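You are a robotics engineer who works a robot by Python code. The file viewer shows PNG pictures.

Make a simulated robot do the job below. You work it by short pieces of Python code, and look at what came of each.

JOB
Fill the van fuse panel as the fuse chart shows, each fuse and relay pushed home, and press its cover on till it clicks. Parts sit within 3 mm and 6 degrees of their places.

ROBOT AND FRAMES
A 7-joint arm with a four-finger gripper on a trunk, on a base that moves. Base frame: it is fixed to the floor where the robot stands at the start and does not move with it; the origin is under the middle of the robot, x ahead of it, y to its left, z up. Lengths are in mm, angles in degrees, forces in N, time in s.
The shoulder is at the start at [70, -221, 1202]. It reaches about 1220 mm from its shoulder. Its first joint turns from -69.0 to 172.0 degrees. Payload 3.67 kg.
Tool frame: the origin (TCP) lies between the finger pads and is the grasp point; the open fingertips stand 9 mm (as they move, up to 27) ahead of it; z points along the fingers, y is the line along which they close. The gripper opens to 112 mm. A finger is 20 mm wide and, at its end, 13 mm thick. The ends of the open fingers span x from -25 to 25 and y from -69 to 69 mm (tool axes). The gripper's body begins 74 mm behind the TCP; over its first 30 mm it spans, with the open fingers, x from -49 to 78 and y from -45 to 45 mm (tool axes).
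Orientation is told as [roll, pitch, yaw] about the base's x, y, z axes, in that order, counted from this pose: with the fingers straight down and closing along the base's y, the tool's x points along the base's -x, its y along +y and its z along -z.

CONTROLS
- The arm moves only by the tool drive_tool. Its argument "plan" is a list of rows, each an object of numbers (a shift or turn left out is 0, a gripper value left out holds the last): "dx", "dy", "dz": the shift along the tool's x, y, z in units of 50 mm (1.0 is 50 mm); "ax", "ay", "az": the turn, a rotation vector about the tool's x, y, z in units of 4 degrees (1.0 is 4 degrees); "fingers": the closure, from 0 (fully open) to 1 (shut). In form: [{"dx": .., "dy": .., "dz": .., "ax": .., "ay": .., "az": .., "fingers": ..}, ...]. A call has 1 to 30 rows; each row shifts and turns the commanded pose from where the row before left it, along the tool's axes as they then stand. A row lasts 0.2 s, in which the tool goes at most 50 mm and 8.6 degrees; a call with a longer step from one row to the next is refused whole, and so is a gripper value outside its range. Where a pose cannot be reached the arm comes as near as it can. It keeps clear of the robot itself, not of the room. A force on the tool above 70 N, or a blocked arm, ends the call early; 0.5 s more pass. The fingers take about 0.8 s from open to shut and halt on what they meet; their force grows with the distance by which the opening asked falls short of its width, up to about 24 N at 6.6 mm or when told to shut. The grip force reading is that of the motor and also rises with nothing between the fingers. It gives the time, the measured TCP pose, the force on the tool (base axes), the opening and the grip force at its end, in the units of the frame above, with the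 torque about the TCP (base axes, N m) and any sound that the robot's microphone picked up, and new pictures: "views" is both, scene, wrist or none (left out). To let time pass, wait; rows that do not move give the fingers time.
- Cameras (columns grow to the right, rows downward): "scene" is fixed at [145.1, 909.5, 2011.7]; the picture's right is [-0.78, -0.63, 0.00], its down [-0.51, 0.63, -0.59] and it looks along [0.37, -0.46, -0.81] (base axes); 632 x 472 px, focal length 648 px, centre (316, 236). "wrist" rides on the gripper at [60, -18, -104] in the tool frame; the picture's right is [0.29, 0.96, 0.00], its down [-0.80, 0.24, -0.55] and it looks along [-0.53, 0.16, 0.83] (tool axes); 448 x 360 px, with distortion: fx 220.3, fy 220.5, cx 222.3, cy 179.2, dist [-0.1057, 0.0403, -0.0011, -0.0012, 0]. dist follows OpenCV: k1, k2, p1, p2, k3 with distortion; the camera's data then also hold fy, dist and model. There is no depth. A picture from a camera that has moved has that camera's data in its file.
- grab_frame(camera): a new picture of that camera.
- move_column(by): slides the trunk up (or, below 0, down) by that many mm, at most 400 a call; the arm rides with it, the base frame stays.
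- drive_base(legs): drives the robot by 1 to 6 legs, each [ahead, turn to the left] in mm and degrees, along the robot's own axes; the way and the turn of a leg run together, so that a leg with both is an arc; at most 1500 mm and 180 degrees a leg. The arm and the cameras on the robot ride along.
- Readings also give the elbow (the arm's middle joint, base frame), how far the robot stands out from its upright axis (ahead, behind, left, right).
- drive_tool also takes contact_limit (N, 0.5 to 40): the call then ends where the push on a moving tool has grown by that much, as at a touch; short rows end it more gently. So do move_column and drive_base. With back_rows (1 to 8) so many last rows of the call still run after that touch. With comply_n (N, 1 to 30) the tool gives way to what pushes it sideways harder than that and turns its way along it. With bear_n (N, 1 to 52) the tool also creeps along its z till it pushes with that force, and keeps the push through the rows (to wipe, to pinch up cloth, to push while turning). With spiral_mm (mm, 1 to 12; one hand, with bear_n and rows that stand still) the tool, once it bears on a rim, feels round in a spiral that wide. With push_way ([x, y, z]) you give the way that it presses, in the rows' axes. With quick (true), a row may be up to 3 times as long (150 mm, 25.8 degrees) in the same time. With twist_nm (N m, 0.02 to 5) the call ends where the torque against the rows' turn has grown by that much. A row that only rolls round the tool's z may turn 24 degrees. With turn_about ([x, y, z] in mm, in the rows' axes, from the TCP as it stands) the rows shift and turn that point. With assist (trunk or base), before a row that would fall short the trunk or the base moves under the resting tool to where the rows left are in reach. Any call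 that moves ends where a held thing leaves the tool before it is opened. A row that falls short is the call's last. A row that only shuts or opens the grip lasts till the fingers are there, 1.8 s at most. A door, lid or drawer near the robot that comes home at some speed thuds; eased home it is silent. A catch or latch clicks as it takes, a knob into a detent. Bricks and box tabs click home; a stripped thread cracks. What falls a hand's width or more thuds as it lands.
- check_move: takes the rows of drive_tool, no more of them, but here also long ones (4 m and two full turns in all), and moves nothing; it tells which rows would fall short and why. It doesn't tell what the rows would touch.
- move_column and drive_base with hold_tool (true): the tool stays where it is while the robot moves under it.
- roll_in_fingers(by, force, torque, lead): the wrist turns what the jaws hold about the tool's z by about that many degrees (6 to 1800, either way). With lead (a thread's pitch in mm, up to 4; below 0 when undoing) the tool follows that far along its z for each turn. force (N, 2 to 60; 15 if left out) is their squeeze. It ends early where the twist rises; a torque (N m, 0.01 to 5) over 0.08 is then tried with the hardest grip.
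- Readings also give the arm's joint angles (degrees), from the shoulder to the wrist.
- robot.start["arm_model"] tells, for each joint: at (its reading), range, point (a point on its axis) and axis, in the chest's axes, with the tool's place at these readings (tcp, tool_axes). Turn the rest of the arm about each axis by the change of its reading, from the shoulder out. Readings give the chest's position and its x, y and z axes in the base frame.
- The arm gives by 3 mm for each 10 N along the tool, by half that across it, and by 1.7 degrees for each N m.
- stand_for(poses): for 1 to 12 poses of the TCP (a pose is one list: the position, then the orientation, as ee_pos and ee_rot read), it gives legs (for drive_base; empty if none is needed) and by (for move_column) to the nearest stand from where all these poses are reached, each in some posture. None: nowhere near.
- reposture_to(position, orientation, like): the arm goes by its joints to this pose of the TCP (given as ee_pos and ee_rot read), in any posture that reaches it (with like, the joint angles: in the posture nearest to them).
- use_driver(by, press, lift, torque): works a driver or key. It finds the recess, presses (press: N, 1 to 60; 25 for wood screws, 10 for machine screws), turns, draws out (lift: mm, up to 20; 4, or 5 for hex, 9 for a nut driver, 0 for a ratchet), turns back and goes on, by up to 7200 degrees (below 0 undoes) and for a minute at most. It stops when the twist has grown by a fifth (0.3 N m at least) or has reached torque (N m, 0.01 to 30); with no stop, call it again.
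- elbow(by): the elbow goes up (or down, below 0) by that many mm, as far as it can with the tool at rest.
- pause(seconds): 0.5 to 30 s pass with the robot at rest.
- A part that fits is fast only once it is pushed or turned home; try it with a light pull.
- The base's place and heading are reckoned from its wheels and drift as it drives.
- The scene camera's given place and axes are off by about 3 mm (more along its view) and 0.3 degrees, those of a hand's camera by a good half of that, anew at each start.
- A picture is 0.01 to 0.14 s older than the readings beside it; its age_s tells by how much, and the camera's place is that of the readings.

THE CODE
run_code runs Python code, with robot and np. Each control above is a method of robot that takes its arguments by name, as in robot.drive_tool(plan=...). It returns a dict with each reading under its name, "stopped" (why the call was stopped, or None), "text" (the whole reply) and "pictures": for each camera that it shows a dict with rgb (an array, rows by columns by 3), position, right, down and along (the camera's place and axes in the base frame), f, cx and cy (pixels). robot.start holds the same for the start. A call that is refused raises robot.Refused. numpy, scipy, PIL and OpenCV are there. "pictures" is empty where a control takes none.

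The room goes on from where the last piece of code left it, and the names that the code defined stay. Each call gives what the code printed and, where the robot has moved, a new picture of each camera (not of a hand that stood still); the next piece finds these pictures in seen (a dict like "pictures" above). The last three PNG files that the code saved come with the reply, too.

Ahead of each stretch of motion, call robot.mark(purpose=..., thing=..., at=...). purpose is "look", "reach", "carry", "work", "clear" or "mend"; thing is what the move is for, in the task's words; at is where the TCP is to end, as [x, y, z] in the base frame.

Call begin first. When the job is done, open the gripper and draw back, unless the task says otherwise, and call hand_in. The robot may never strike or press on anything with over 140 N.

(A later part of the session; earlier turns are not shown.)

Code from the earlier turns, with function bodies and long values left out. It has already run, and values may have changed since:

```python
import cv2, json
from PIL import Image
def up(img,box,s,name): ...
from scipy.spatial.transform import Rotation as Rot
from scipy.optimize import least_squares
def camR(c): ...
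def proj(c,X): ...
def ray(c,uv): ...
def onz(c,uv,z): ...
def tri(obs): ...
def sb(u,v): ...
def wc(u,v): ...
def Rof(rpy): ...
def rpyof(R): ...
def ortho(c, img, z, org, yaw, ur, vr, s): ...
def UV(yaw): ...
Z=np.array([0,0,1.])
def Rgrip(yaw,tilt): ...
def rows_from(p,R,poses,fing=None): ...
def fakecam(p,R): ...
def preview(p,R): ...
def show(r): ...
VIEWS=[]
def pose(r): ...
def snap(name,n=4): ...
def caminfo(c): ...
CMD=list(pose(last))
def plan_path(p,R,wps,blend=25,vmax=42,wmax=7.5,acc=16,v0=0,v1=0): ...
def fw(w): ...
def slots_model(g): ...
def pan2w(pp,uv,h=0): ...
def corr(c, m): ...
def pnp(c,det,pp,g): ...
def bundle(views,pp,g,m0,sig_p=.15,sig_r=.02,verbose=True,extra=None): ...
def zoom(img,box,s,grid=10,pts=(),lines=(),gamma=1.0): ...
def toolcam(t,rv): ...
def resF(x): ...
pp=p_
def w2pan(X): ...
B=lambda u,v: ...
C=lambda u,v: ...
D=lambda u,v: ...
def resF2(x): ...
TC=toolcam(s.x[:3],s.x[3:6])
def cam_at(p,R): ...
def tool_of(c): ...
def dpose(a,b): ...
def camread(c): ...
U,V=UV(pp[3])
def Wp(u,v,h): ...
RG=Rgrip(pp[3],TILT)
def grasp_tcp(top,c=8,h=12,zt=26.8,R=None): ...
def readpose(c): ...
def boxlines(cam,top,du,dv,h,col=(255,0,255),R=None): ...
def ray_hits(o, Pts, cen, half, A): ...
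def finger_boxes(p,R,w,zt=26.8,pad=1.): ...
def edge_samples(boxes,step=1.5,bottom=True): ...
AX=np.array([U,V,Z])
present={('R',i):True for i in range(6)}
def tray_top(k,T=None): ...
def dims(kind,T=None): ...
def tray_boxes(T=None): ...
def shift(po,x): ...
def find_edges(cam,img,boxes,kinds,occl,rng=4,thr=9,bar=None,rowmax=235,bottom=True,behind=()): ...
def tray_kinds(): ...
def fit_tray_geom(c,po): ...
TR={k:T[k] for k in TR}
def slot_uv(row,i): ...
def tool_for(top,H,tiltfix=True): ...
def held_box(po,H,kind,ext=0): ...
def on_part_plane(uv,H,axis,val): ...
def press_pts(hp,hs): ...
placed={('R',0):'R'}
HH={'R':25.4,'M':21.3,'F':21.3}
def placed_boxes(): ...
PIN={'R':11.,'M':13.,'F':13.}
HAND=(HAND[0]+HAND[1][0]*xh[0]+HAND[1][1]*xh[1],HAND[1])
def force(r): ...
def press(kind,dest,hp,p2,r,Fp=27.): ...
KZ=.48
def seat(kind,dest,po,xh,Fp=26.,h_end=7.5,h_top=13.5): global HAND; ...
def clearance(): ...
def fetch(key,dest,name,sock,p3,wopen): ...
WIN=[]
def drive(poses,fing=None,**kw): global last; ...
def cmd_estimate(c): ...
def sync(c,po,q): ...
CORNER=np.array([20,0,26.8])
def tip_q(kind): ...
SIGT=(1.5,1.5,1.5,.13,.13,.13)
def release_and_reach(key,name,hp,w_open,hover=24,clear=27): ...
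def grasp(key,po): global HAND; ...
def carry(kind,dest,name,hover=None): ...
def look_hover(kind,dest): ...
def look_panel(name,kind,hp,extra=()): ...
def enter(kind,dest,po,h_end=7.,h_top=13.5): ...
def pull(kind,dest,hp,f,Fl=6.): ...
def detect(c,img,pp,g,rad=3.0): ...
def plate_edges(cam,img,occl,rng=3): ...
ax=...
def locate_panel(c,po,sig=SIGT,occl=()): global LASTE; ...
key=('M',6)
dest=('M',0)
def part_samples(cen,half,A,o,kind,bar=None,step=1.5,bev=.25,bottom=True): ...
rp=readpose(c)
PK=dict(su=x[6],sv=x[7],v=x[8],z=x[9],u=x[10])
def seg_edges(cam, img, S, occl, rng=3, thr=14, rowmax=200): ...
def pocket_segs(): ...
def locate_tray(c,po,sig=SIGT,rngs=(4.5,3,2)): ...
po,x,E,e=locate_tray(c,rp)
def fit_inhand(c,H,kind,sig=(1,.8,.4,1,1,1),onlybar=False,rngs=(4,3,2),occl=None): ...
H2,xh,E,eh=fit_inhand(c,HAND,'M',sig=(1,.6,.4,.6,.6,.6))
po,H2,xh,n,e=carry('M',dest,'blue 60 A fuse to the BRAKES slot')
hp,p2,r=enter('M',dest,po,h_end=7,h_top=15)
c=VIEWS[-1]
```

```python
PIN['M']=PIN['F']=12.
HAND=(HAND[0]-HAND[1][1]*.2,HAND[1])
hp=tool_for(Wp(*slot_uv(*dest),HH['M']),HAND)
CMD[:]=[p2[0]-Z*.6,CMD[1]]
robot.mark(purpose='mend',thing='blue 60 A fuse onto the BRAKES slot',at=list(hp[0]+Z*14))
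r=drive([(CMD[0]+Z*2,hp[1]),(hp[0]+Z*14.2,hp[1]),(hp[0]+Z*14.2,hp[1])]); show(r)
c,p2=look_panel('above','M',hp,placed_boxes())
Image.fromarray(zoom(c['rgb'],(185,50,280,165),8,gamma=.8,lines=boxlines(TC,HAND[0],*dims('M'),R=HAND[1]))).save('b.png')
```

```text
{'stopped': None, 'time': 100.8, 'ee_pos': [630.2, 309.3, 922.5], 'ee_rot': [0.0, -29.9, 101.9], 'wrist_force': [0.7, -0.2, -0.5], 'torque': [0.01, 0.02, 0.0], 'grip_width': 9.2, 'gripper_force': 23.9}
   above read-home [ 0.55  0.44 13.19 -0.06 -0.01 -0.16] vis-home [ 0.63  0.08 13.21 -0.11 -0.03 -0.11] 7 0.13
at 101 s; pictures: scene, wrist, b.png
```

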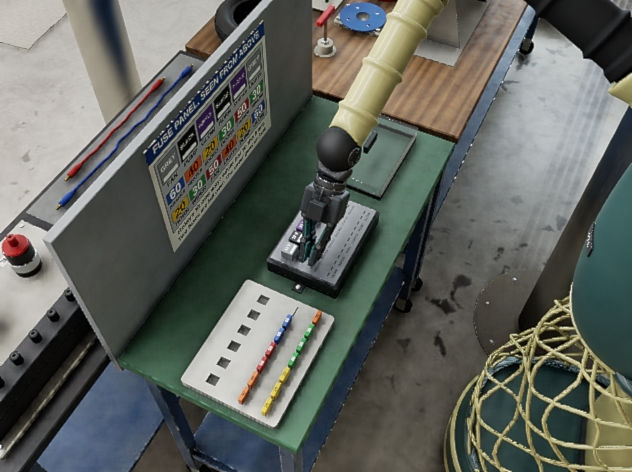

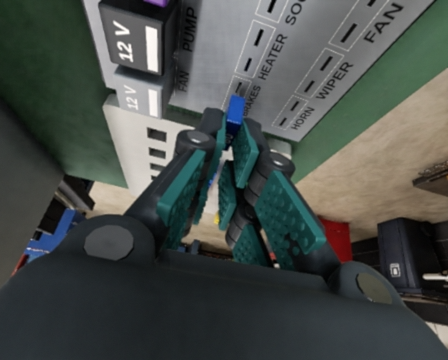

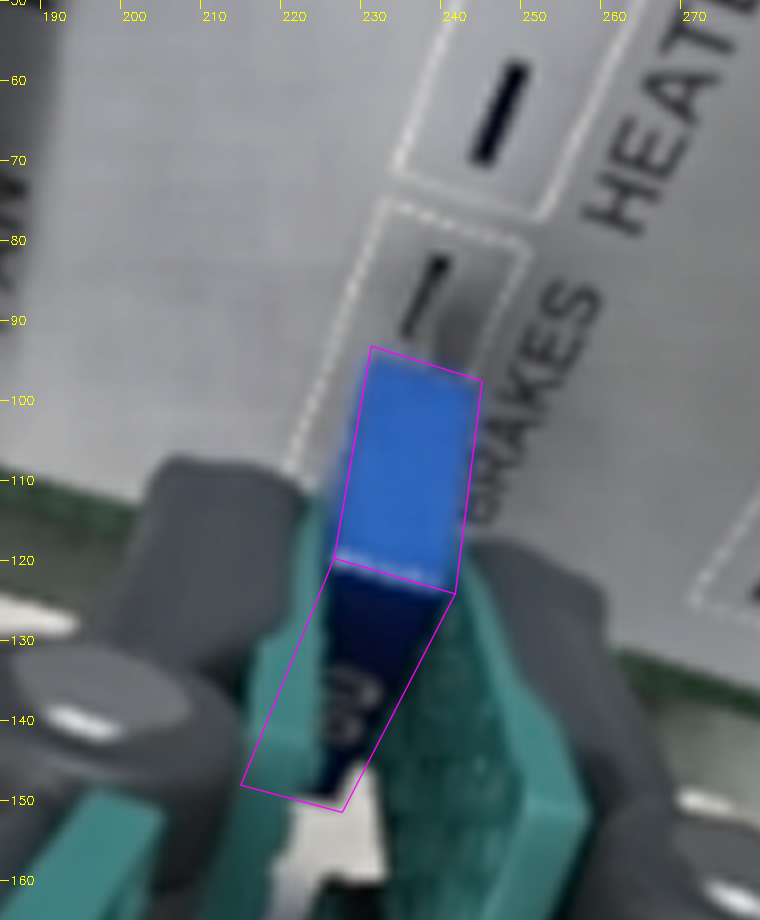

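```python
def go_in(kind,dest,hp,p2,h_end=7.,gain=.7):
    robot.mark(purpose='work',thing='push the %s home'%('relay' if kind=='R' else 'fuse'),at=list(hp[0]))
    q=tip_q(kind); err=AX@((p2[0]+p2[1]@q)-(hp[0]+hp[1]@q)); p0=CMD[0]-(U*err[0]+V*err[1])*gain; h=err[2]
    n=max(2,int(np.ceil((h-h_end)/2.2))); ds=np.r_[min(1.,max(h-PIN[kind]-.5,0)),np.linspace(0,h-h_end,n+1)[1:]]; ds=np.maximum.accumulate(ds)
    r=drive([(p0-Z*d,CMD[1]) for d in ds],contact_limit=6); show(r)
    c,p2=look_panel('enter',kind,hp,placed_boxes())
    if r['stopped']: CMD[:]=[p2[0]-Z*force(r)[2]*KZ,CMD[1]]
    return p2,r
p2,r=go_in('M',dest,hp,p2)
c=VIEWS[-1]
Image.fromarray(zoom(c['rgb'],(185,50,280,165),8,gamma=.8,lines=boxlines(TC,HAND[0],*dims('M'),R=HAND[1]))).save('b.png')
if p2[0][2]-hp[0][2]<9.5:
    r,f,heard,p3=press('M',dest,hp,p2,r,Fp=22)
    c=VIEWS[-1]; print(np.round(fit_inhand(c,HAND,'M',sig=(1,.6,.4,.6,.6,.6))[1],2))
    Image.fromarray(zoom(c['rgb'],(185,50,280,165),8,gamma=.8,lines=boxlines(TC,HAND[0],*dims('M'),R=HAND[1]))).save('c.png')
```

```text
{'stopped': None, 'time': 101.9, 'ee_pos': [631.5, 307.6, 919.0], 'ee_rot': [0.0, -30.1, 102.0], 'wrist_force': [-1.2, 0.2, 1.9], 'torque': [0.01, 0.01, 0.01], 'grip_width': 9.2, 'gripper_force': 24.0}
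   enter read-home [-0.17  0.51  9.46 -0.02  0.15 -0.2 ] vis-home [ 0.02  0.31  9.25 -0.06  0.1  -0.15] 7 0.1
press F(u,v,z) [ 1.3 -1.2 22.5] ['heard: snap'] None 9.2
   pressed read-home [ 0.6  -0.43 -0.72 -0.38  0.19 -0.18] vis-home [-0.03 -0.29 -0.52 -0.37  0.11 -0.14] 7 0.08
[-0.81  0.41  0.09 -0.07 -0.08  0.27]
at 104 s; pictures: scene, wrist, b.png, c.png
```

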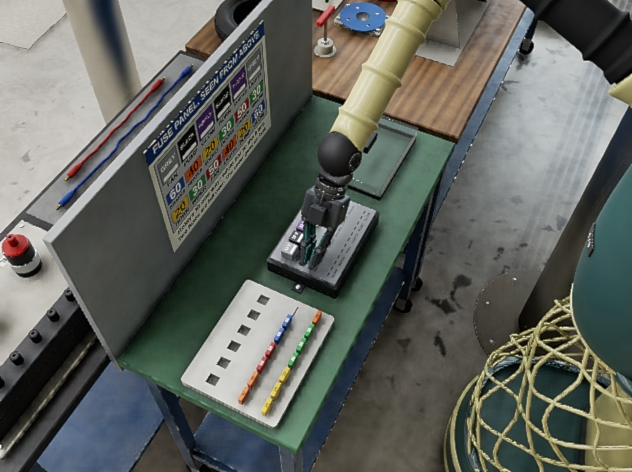

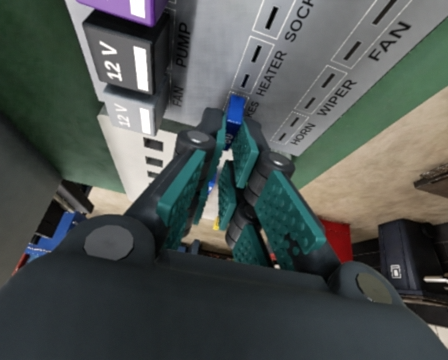

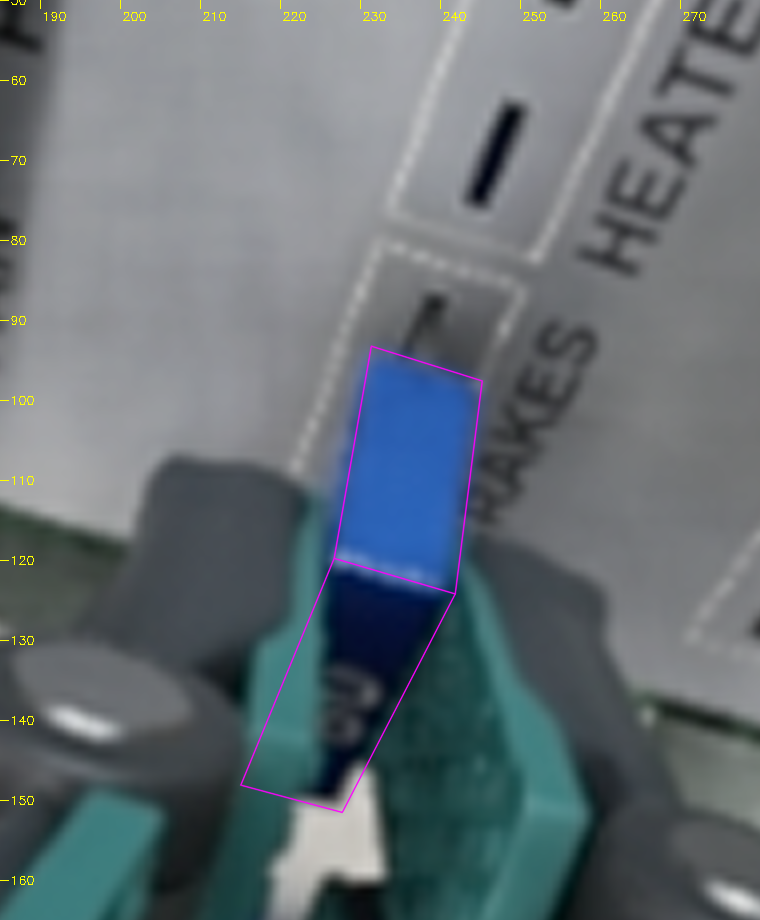

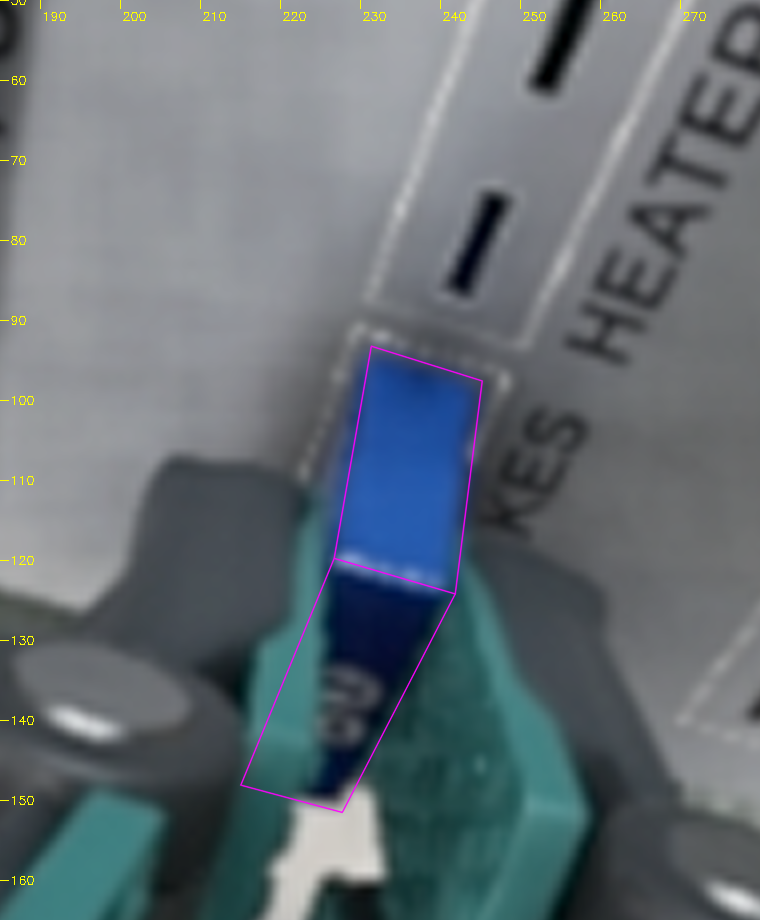

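```python
HH['M']=HH['F']=20.9
ok,p3=pull('M',dest,hp,f,Fl=5); print(ok); assert ok
placed[dest]='M'
def carry(kind,dest,name,hover=None):
    hover=hover or PIN[kind]+7
    home=Wp(*slot_uv(*dest),HH[kind]); hp=tool_for(home,HAND); hov=(hp[0]+Z*hover,hp[1])
    robot.mark(purpose='carry',thing=name,at=list(hp[0]))
    inway=[k for k in placed if k[0]==dest[0] and k[1]<dest[1]]
    cross=dest[0]=='F' and (CMD[0]-pp[:3])@V>-50
    hi=hp[0][2]+PIN[kind]+(HH[kind]+9 if (inway or cross) else 16)
    p1=CMD[0]+Z*30; p1b=CMD[0]-U*25; p1b[2]=hi
    p2=hov[0]+U*(0 if inway else 12); p2[2]=hi
    ps,pk=plan_path(*CMD,[(p1,CMD[1]),(p1b,hp[1]),(p2,hp[1]),hov],blend=[10,18,10 if inway else 12],acc=11)
    r=drive(ps+[ps[-1]]*2); show(r)
    if r['stopped']: print(r['text']); raise RuntimeError('stopped')
    return look_hover(kind,dest)
def seat_fuse(dest,po):
    kind='M'; hp=tool_for(Wp(*slot_uv(*dest),HH[kind]),HAND); q=tip_q(kind)
    robot.mark(purpose='work',thing='push the fuse home',at=list(hp[0]))
    # the last millimetres of the approach, taking out the side error
    tgt=hp[0]+Z*(PIN[kind]+2.5)
    if CMD[0][2]<tgt[2]: tgt[2]=CMD[0][2]
    r=drive([((CMD[0]+tgt)/2,hp[1]),(tgt,hp[1]),(tgt,hp[1])]); assert not r['stopped']
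    c,p2=look_panel('above',kind,hp,placed_boxes())
    err=AX@((p2[0]+p2[1]@q)-(hp[0]+hp[1]@q))
    if np.abs(err[:2]).max()>2.5: print('far off',err); return False,hp,p2
    p2,r=go_in(kind,dest,hp,p2,h_end=6.5,gain=.8)
    h=p2[0][2]-hp[0][2]
    if h>PIN[kind]-1.5: print('NOT IN',h); return False,hp,p2
    r,f,heard,p3=press(kind,dest,hp,p2,r,Fp=22)
    if not heard or p3[0][2]-hp[0][2]>1.5: print('NO SNAP'); return False,hp,p3
    ok,p3=pull(kind,dest,hp,f,Fl=5.5)
    if ok: placed[dest]=kind
    return ok,hp,p3
def fetch(key,dest,name,sock,p3,wopen):
    global HAND
    po,x,E,e=release_and_reach(key,name,p3,wopen)
    assert np.abs(x[:3]).max()<5 and e<.7 and len(E['P'])>60
    c=grasp(key,po); HAND=(HAND[0]-HAND[1][1]*.2,HAND[1]); cl=clearance()
    print('finger A clearance, corner',cl,'in hand',np.round(fit_inhand(c,HAND,'M',sig=(1,.6,.4,.6,.6,.6))[1],2)); assert cl[0]>1.2
    return carry('M',dest,'%s to the %s slot'%(name,sock))
key=('F',6); dest=('M',1)
po,H2,xh,n,e=fetch(key,dest,'orange 40 A fuse','HEATER',p3,20)
```

```text
pull F [ 0.6 -0.9 -7.3] [] None
   pulled read-home [ 0.54 -0.83 -0.96  0.05  0.01 -0.2 ] vis-home [ 0.03  0.12 -0.3   0.03 -0.03 -0.16] 6 0.07
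in hand [-0.83  0.44  0.08 -0.07 -0.08  0.28] 0.64
True
{'stopped': None, 'time': 107.1, 'ee_pos': [546.6, 394.8, 903.0], 'ee_rot': [0.1, -29.8, 101.9], 'wrist_force': [-0.6, 0.9, -0.2], 'torque': [0.0, 0.04, -0.03], 'grip_width': 20.2, 'gripper_force': 0.1}
read-cmd [-1.71  0.12 -1.35  0.09 -0.26 -0.19] vis-cmd [-1.06 -2.37 -1.74  0.08 -0.28 -0.29] 154 0.34
   vis-DR [ 0.65 -2.49 -0.39 -0.   -0.02 -0.1 ]
{'stopped': None, 'time': 109.2, 'ee_pos': [548.8, 399.6, 882.7], 'ee_rot': [-0.1, -30.0, 102.4], 'wrist_force': [0.0, -0.1, -0.4], 'torque': [-0.03, 0.01, 0.0], 'grip_width': 9.4, 'gripper_force': 23.6}
grip vis-cmd [ 0.81 -0.2   1.54 -0.13 -0.01  0.18] 84 0.35 read-cmd [ 1.87  2.44  1.41 -0.12 -0.    0.17]
   vis-DR [ 0.19 -2.68  0.64 -0.07 -0.01  0.09]
top in tool [13.54 -0.14 21.34]
finger A clearance, corner (4.9, array([ -7.2, -10.5])) in hand [-0.63  0.13  0.12 -0.06 -0.07  0.24]
{'stopped': None, 'time': 111.7, 'ee_pos': [640.4, 274.6, 929.5], 'ee_rot': [-0.1, -30.2, 102.5], 'wrist_force': [-0.1, 0.0, 0.5], 'torque': [0.03, 0.03, 0.0], 'grip_width': 9.4, 'gripper_force': 24.4}
hover vis-cmd [-1.11  2.78 -0.29 -0.28  0.08  0.21] 7 0.2 [0.16 0.22 0.15 0.14 0.13 0.1 ] read-cmd [-1.43  3.08 -0.19 -0.1   0.13  0.28]
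in hand [-1.24  0.22  0.1  -0.09 -0.09  0.31] 0.87
   vis-DR [-0.56 -0.13  0.25 -0.24  0.04  0.12]
at 112 s; pictures: scene, wrist, c.png, a.png, b.png
```

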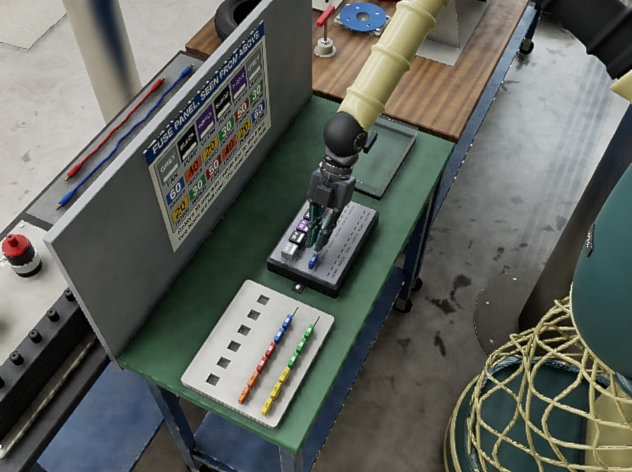

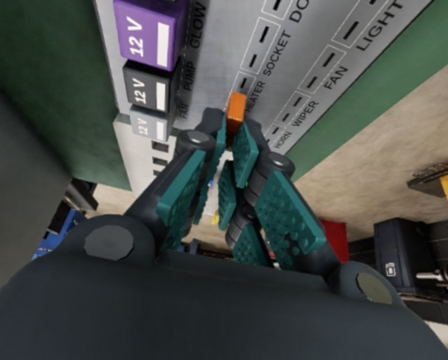

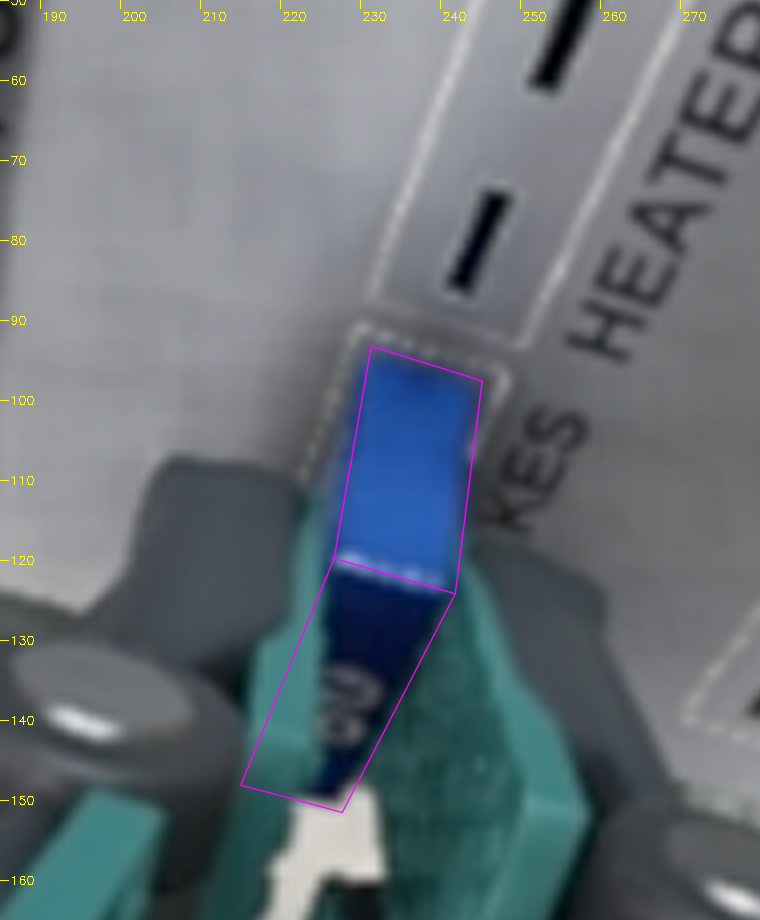

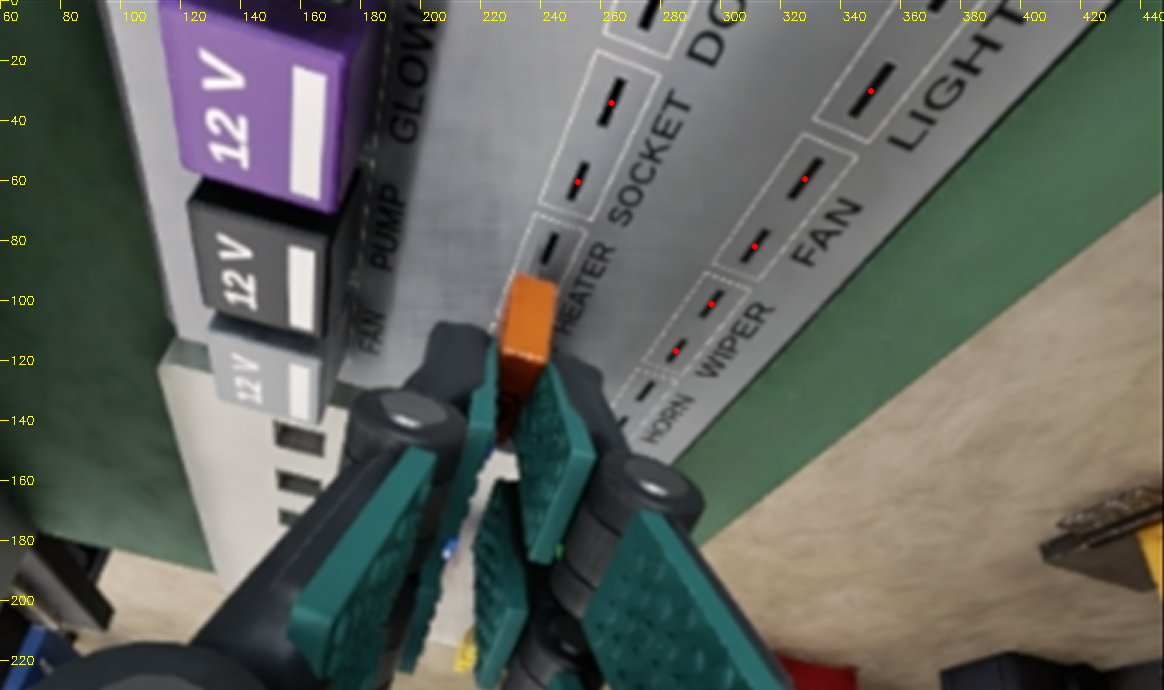

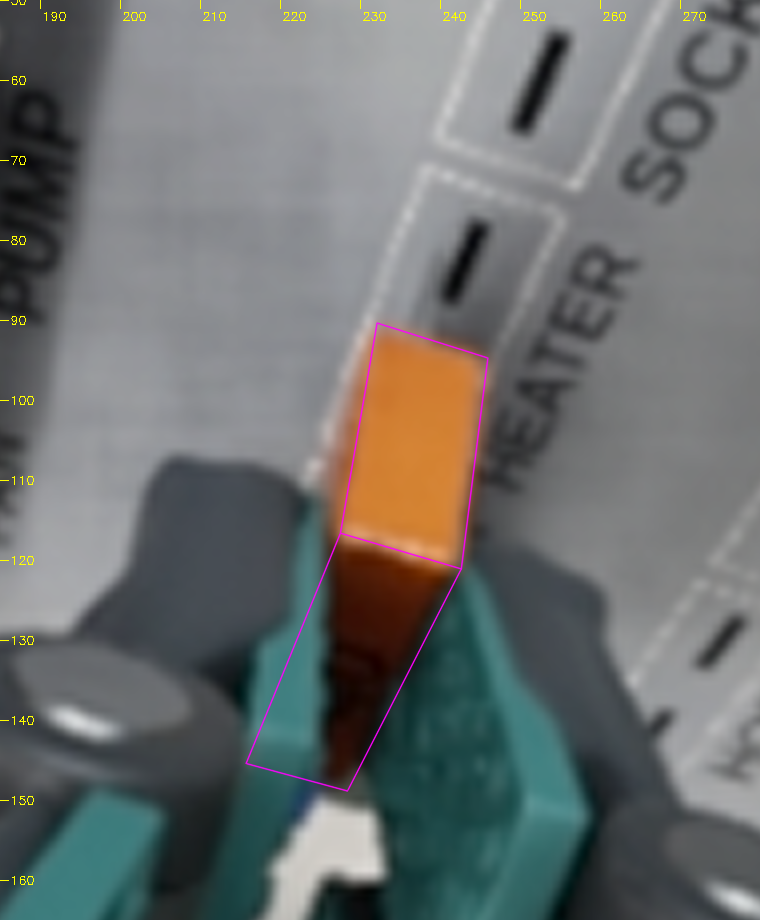

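```python
for k in('rv','v1','v2'): TR[k]+=2.2
PK['v']+=2.2
ok,hp,p3=seat_fuse(dest,po); print(ok)
```

```text
above read-home [ 1.1   0.27 13.42 -0.23 -0.    0.19] vis-home [ 0.79 -0.01 13.76 -0.24 -0.03  0.2 ] 7 0.13
{'stopped': None, 'time': 113.6, 'ee_pos': [635.2, 276.8, 919.1], 'ee_rot': [-0.3, -29.9, 102.4], 'wrist_force': [2.9, 0.1, 4.9], 'torque': [0.01, -0.16, -0.04], 'grip_width': 9.4, 'gripper_force': 23.8}
   enter read-home [ 0.99 -0.5   8.06 -0.3  -0.08  0.09] vis-home [ 0.83 -0.53  8.12 -0.31 -0.12  0.11] 7 0.12
press F(u,v,z) [ 0.  -0.9 23. ] ['heard: snap'] None 9.4
   pressed read-home [ 1.57 -0.49  0.26 -0.44  0.16  0.09] vis-home [ 0.55 -0.59 -0.46 -0.44  0.1   0.15] 7 0.12
pull F [-1.7 -1.7 -8.4] [] None
   pulled read-home [0.73 0.33 0.89 0.16 0.08 0.04] vis-home [ 0.61  0.04  0.34  0.18 -0.02  0.06] 7 0.12
in hand [-1.39  0.36  0.1  -0.09 -0.09  0.33] 0.93
True
at 116 s; pictures: scene, wrist, c.png
```

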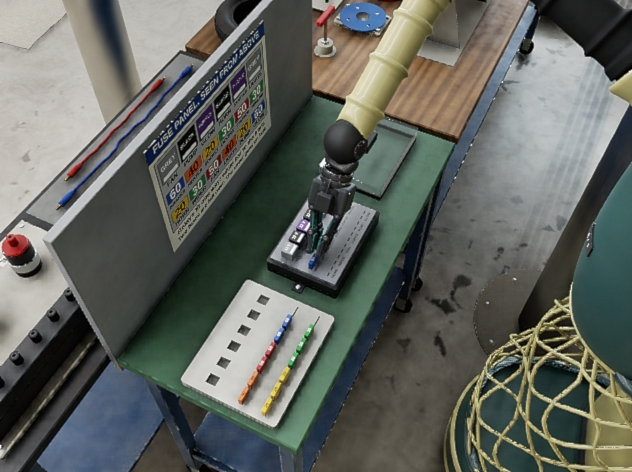

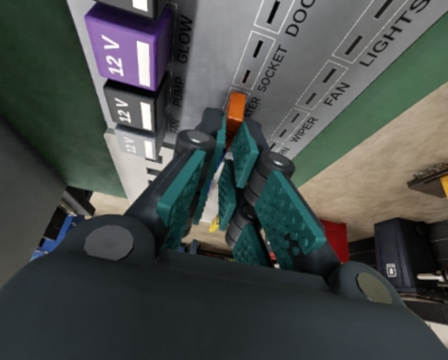

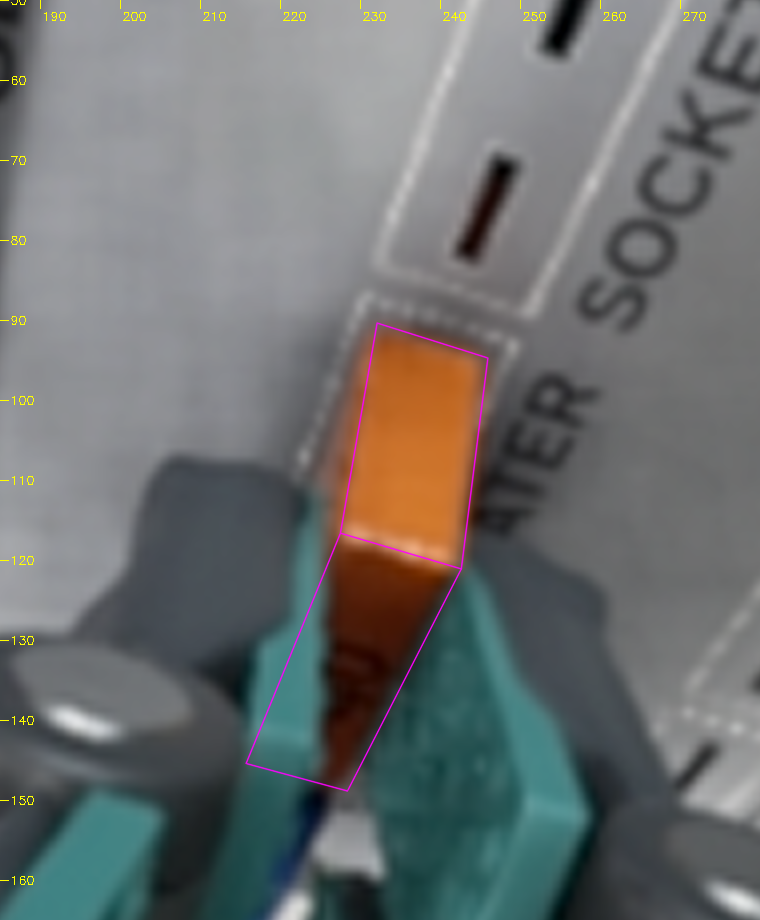

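```python
def fetch(key,dest,name,sock,p3,wopen=20):
    global HAND
    po,x,E,e=release_and_reach(key,name,p3,wopen)
    assert np.abs(x[:3]).max()<5 and e<.7 and len(E['P'])>50
    c=grasp(key,po); HAND=(HAND[0]-HAND[1][1]*.1,HAND[1]); cl=clearance()
    print('finger A clearance, corner',cl); assert cl[0]>1.2
    return carry('M',dest,'%s to the %s slot'%(name,sock))
def cycle(key,dest,name,sock):
    global p3,hp,po
    po,H2,xh,n,e=fetch(key,dest,name,sock,p3)
    assert n+len(LASTE['P'])/6>=5 and e<.5 and abs(xh[1])<1 and abs(xh[0]+.8)<1.5
    ok,hp,p3=seat_fuse(dest,po); print(name,sock,ok); assert ok
cycle(('F',2),('M',2),'yellow 20 A fuse','SOCKET')
```

```text
{'stopped': None, 'time': 119.8, 'ee_pos': [518.7, 535.7, 904.6], 'ee_rot': [0.1, -30.2, 102.1], 'wrist_force': [0.0, 0.3, -1.1], 'torque': [-0.01, -0.01, 0.01], 'grip_width': 20.1, 'gripper_force': 0.1}
read-cmd [ 1.54 -0.97  0.04  0.04  0.1   0.1 ] vis-cmd [ 0.7   0.48 -0.43  0.12  0.02  0.09] 223 0.46
   vis-DR [ 1.17  0.88 -0.5   0.11 -0.    0.06]
{'stopped': None, 'time': 122.0, 'ee_pos': [518.9, 533.4, 880.9], 'ee_rot': [0.1, -30.2, 102.1], 'wrist_force': [-0.7, -0.1, 0.8], 'torque': [0.03, 0.0, 0.0], 'grip_width': 9.2, 'gripper_force': 23.8}
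grip vis-cmd [-1.26 -0.61  1.04  0.05  0.06  0.03] 165 0.38 read-cmd [-0.83 -1.37  0.3   0.02  0.14  0.01]
   vis-DR [-0.16  0.33  0.53  0.05  0.04  0.02]
top in tool [11.52 -0.64 21.92]
finger A clearance, corner (5.6, array([ -9.2, -11. ]))
{'stopped': None, 'time': 125.2, 'ee_pos': [643.9, 240.7, 929.9], 'ee_rot': [0.0, -30.0, 102.1], 'wrist_force': [-0.2, -0.3, 0.1], 'torque': [-0.05, 0.04, 0.0], 'grip_width': 9.2, 'gripper_force': 23.4}
hover vis-cmd [ 0.69 -1.31  0.1  -0.14 -0.    0.02] 7 0.22 [0.15 0.2  0.15 0.12 0.11 0.09] read-cmd [ 0.5  -1.15  0.85 -0.03  0.   -0.01]
in hand [-4.21  0.46  0.09 -0.1  -0.11  0.38] 1.11
   vis-DR [ 0.49 -0.83  0.34 -0.13  0.02  0.03]
Traceback (most recent call last):
  File "code53", line 14, in <module>
    cycle(('F',2),('M',2),'yellow 20 A fuse','SOCKET')
    ~~~~~^^^^^^^^^^^^^^^^^^^^^^^^^^^^^^^^^^^^^^^^^^^^^
  File "code53", line 12, in cycle
    assert n+len(LASTE['P'])/6>=5 and e<.5 and abs(xh[1])<1 and abs(xh[0]+.8)<1.5
           ^^^^^^^^^^^^^^^^^^^^^^^^^^^^^^^^^^^^^^^^^^^^^^^^^^^^^^^^^^^^^^^^^^^^^^
AssertionError
at 125 s; pictures: scene, wrist, a.png, b.png
```

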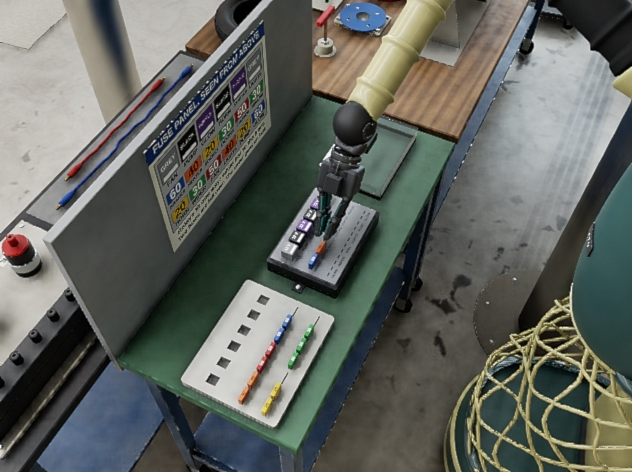

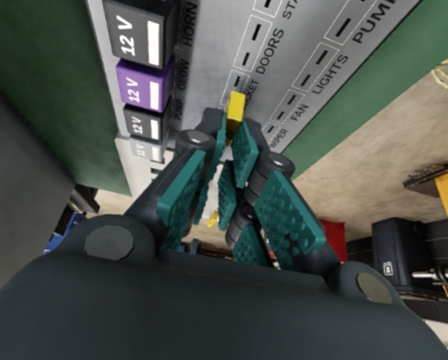

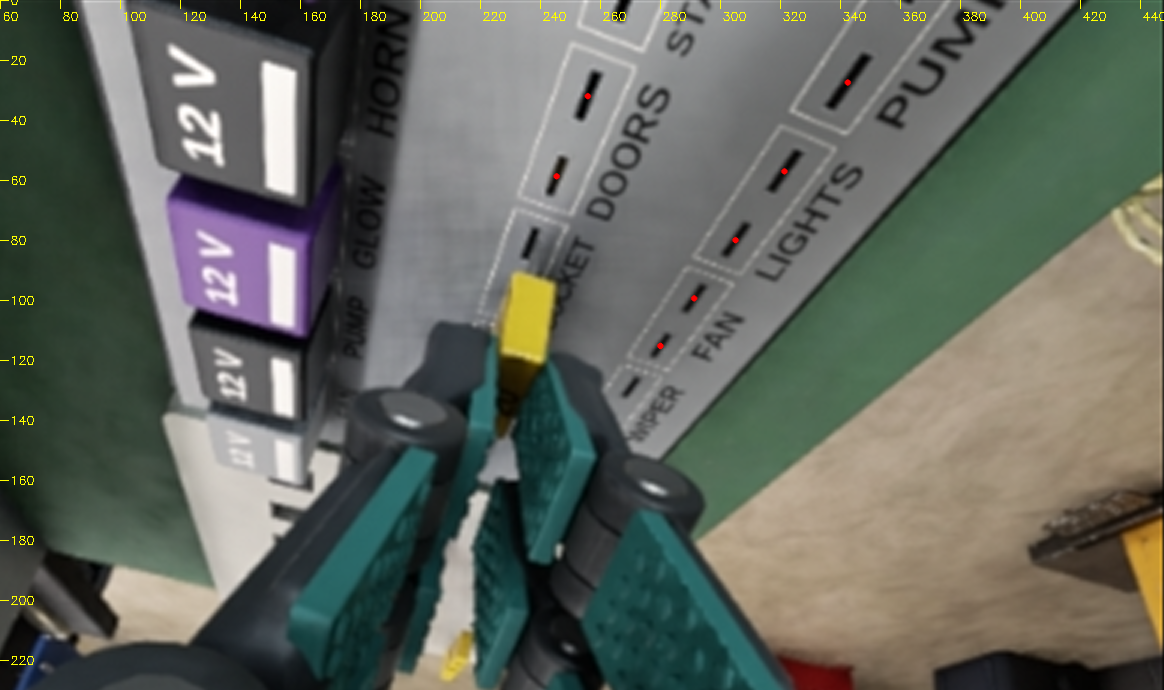

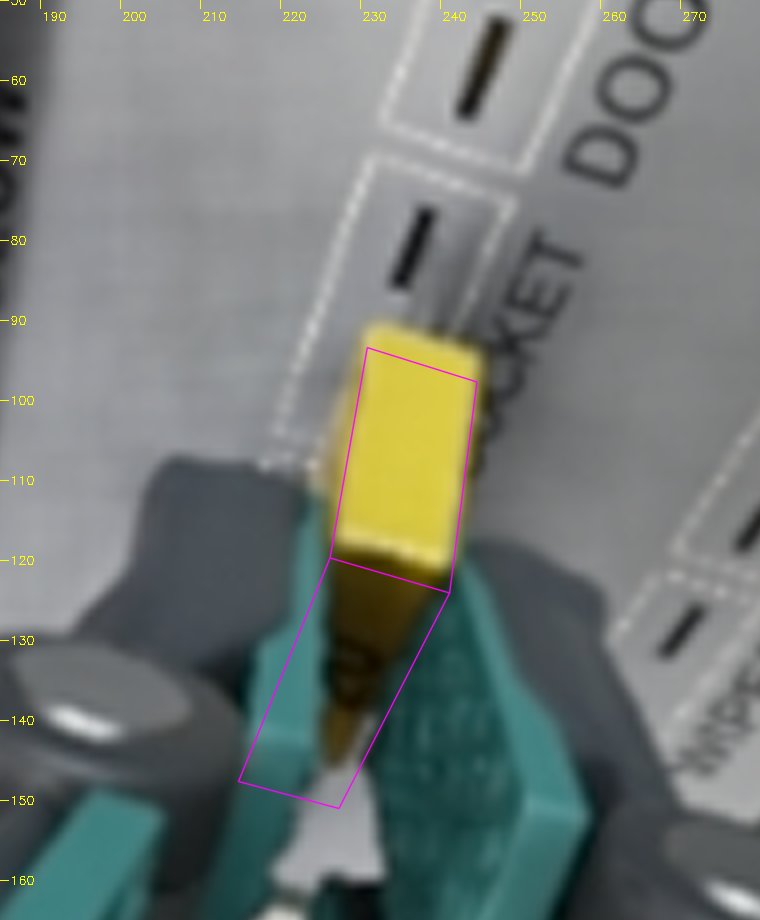

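```python
ims=[zoom(v['rgb'],(210,75,260,160),10,gamma=.8,lines=boxlines(TC,HAND[0],*dims('M'),R=HAND[1])) for v in VIEWS[-2:]]
Image.fromarray(np.hstack(ims)).save('a.png')
present[('F',2)]=True
out=[]
for v in VIEWS[-3:-1]:
    pz,x,E,e=locate_tray(v,readpose(v)); cam=cam_at(*pz); L=[]
    for k in present:
        if present[k] and (tray_top(k)-cam['position'])@cam['along']>45: L+=boxlines(cam,tray_top(k),*dims(k[0]))
    out.append(zoom(v['rgb'],(60,0,330,160),5,lines=L,pts=E['q'],grid=20))
present[('F',2)]=False
Image.fromarray(np.vstack(out)).save('b.png')
```

```text
at 125 s; pictures: a.png, b.png
```

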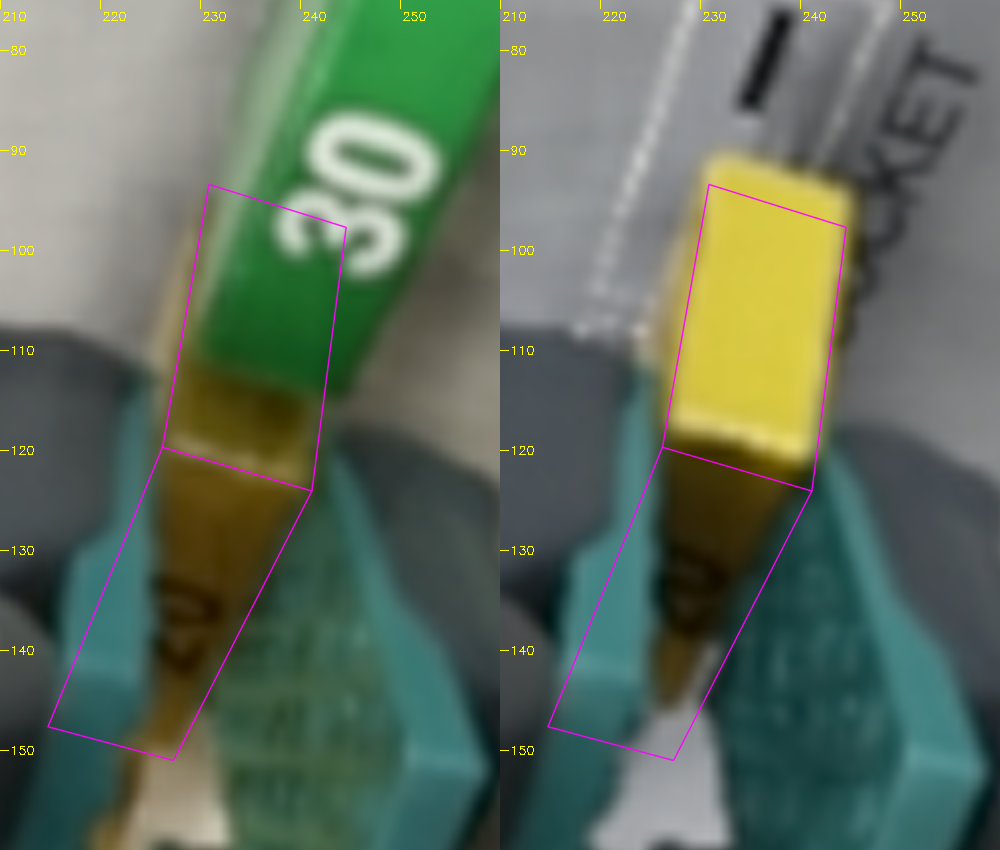

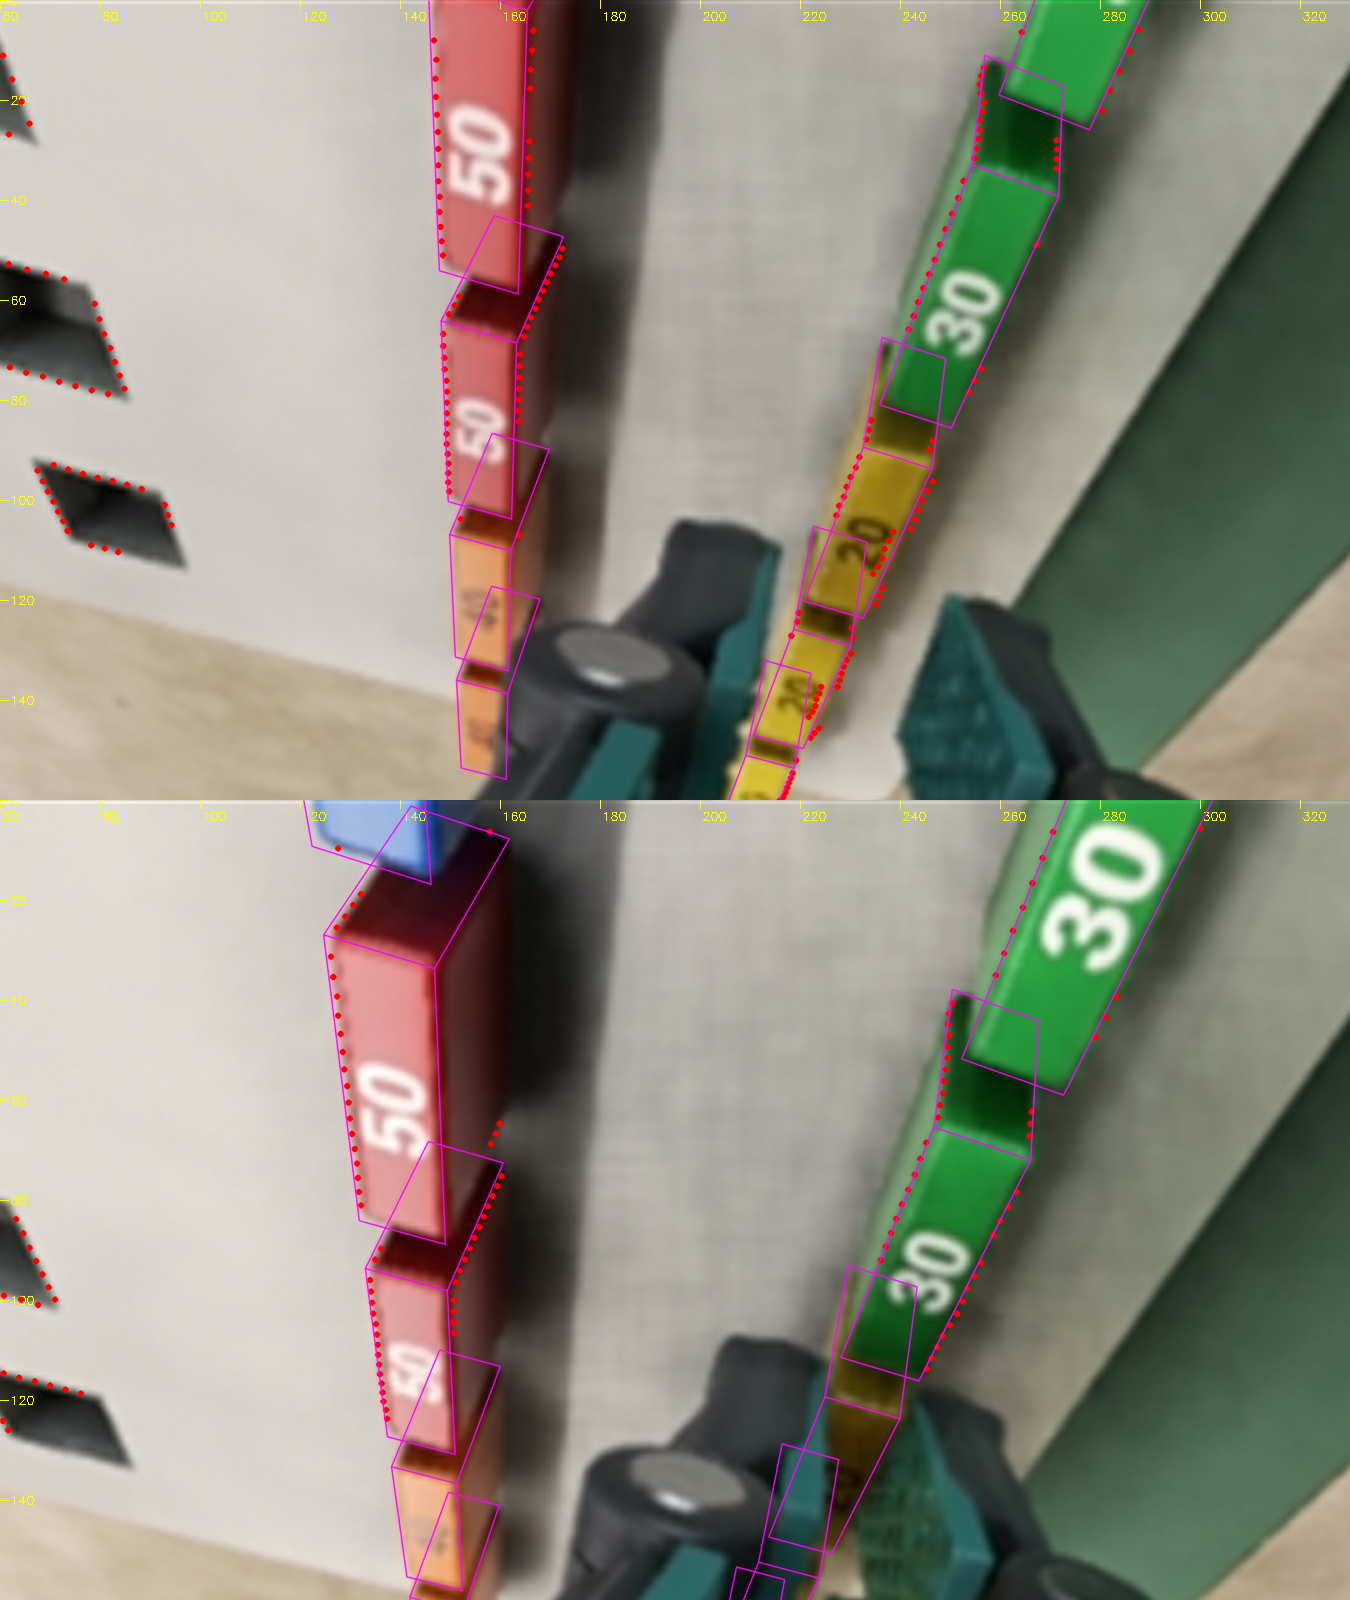

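```python
import matplotlib; matplotlib.use('Agg'); import matplotlib.pyplot as plt
names=[v['name'] for v in VIEWS]
def last_view(n): return [v for v in VIEWS if v['name']==n][-1]
HN=AX@RG
Hs={'M6':(np.array([12.04,0,20.34]),HN),'F6':(np.array([13.54,0,21.34]),HN),'F2':(np.array([11.52,0,21.92]),HN)}
def strip(c,H,vs=np.arange(-7,7.01,.1)):
    # unrolled fuse: blade, end face, top face. rows: path length s
    s=np.arange(-40,36,.1); P_=np.where((s<0)[:,None],np.c_[np.full_like(s,-14.3),0*s,s],np.c_[-14.3+s,0*s,0*s])
    X=H[0]+(P_[:,None]+vs[None,::-1,None]*np.array([0,1,0]))@H[1]
    m=proj(TC,X.reshape(-1,3)).reshape(X.shape[:2]+(2,)).astype(np.float32)
    im=cv2.remap(c['rgb'],m[...,0],m[...,1],cv2.INTER_CUBIC); return (255*(im/255.)**.6).astype(np.uint8)
S_=[strip(last_view(n),Hs[k]) for n,k in(('grip M6','M6'),('hover M0','M6'),('grip F6','F6'),('hover M1','F6'),('grip F2','F2'),('hover M2','F2'))]
fig,ax=plt.subplots(1,6,figsize=(14,13),sharey=True)
for a,im in zip(ax,S_):
    a.imshow(im,extent=(7,-7,36,-40)); a.set_yticks(range(-40,36,2)); a.tick_params(right=True)
plt.tight_layout(); plt.savefig('a.png',dpi=100); plt.close()
```

```text
Traceback (most recent call last):
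  File "code55", line 2, in <module>
    import matplotlib; matplotlib.use('Agg'); import matplotlib.pyplot as plt
    ^^^^^^^^^^^^^^^^^
ModuleNotFoundError: No module named 'matplotlib'
at 125 s; pictures: none, as the robot has not moved
```

```python
def last_view(n): return [v for v in VIEWS if v['name']==n][-1]
HN=AX@RG
Hs={'M6':(np.array([12.04,0,20.34]),HN),'F6':(np.array([13.54,0,21.34]),HN),'F2':(np.array([11.52,0,21.92]),HN)}
def strip(c,H,k=16):
    s=np.arange(-42,34,1/k); vs=np.arange(-7,7,1/k); P_=np.where((s<0)[:,None],np.c_[np.full_like(s,-14.3),0*s,s],np.c_[-14.3+s,0*s,0*s])
    X=H[0]+(P_[:,None]+vs[None,::-1,None]*np.array([0,1,0]))@H[1]
    m=proj(TC,X.reshape(-1,3)).reshape(X.shape[:2]+(2,)).astype(np.float32)
    im=cv2.remap(c['rgb'],m[...,0],m[...,1],cv2.INTER_CUBIC); im=(255*(im/255.)**.6).astype(np.uint8)
    for t in range(-42,34,2):
        y=int((t+42)*k); cv2.line(im,(0,y),(14,y),(255,0,0),1); cv2.line(im,(len(vs)-14,y),(len(vs),y),(255,0,0),1); cv2.putText(im,str(t),(15,y+4),0,.38,(255,0,0),1)
    return im
Image.fromarray(np.hstack([strip(last_view(n),Hs[k]) for n,k in(('grip M6','M6'),('hover M0','M6'),('grip F6','F6'),('hover M1','F6'),('grip F2','F2'),('hover M2','F2'))])).save('a.png')
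```

```text
at 125 s; pictures: a.png
```

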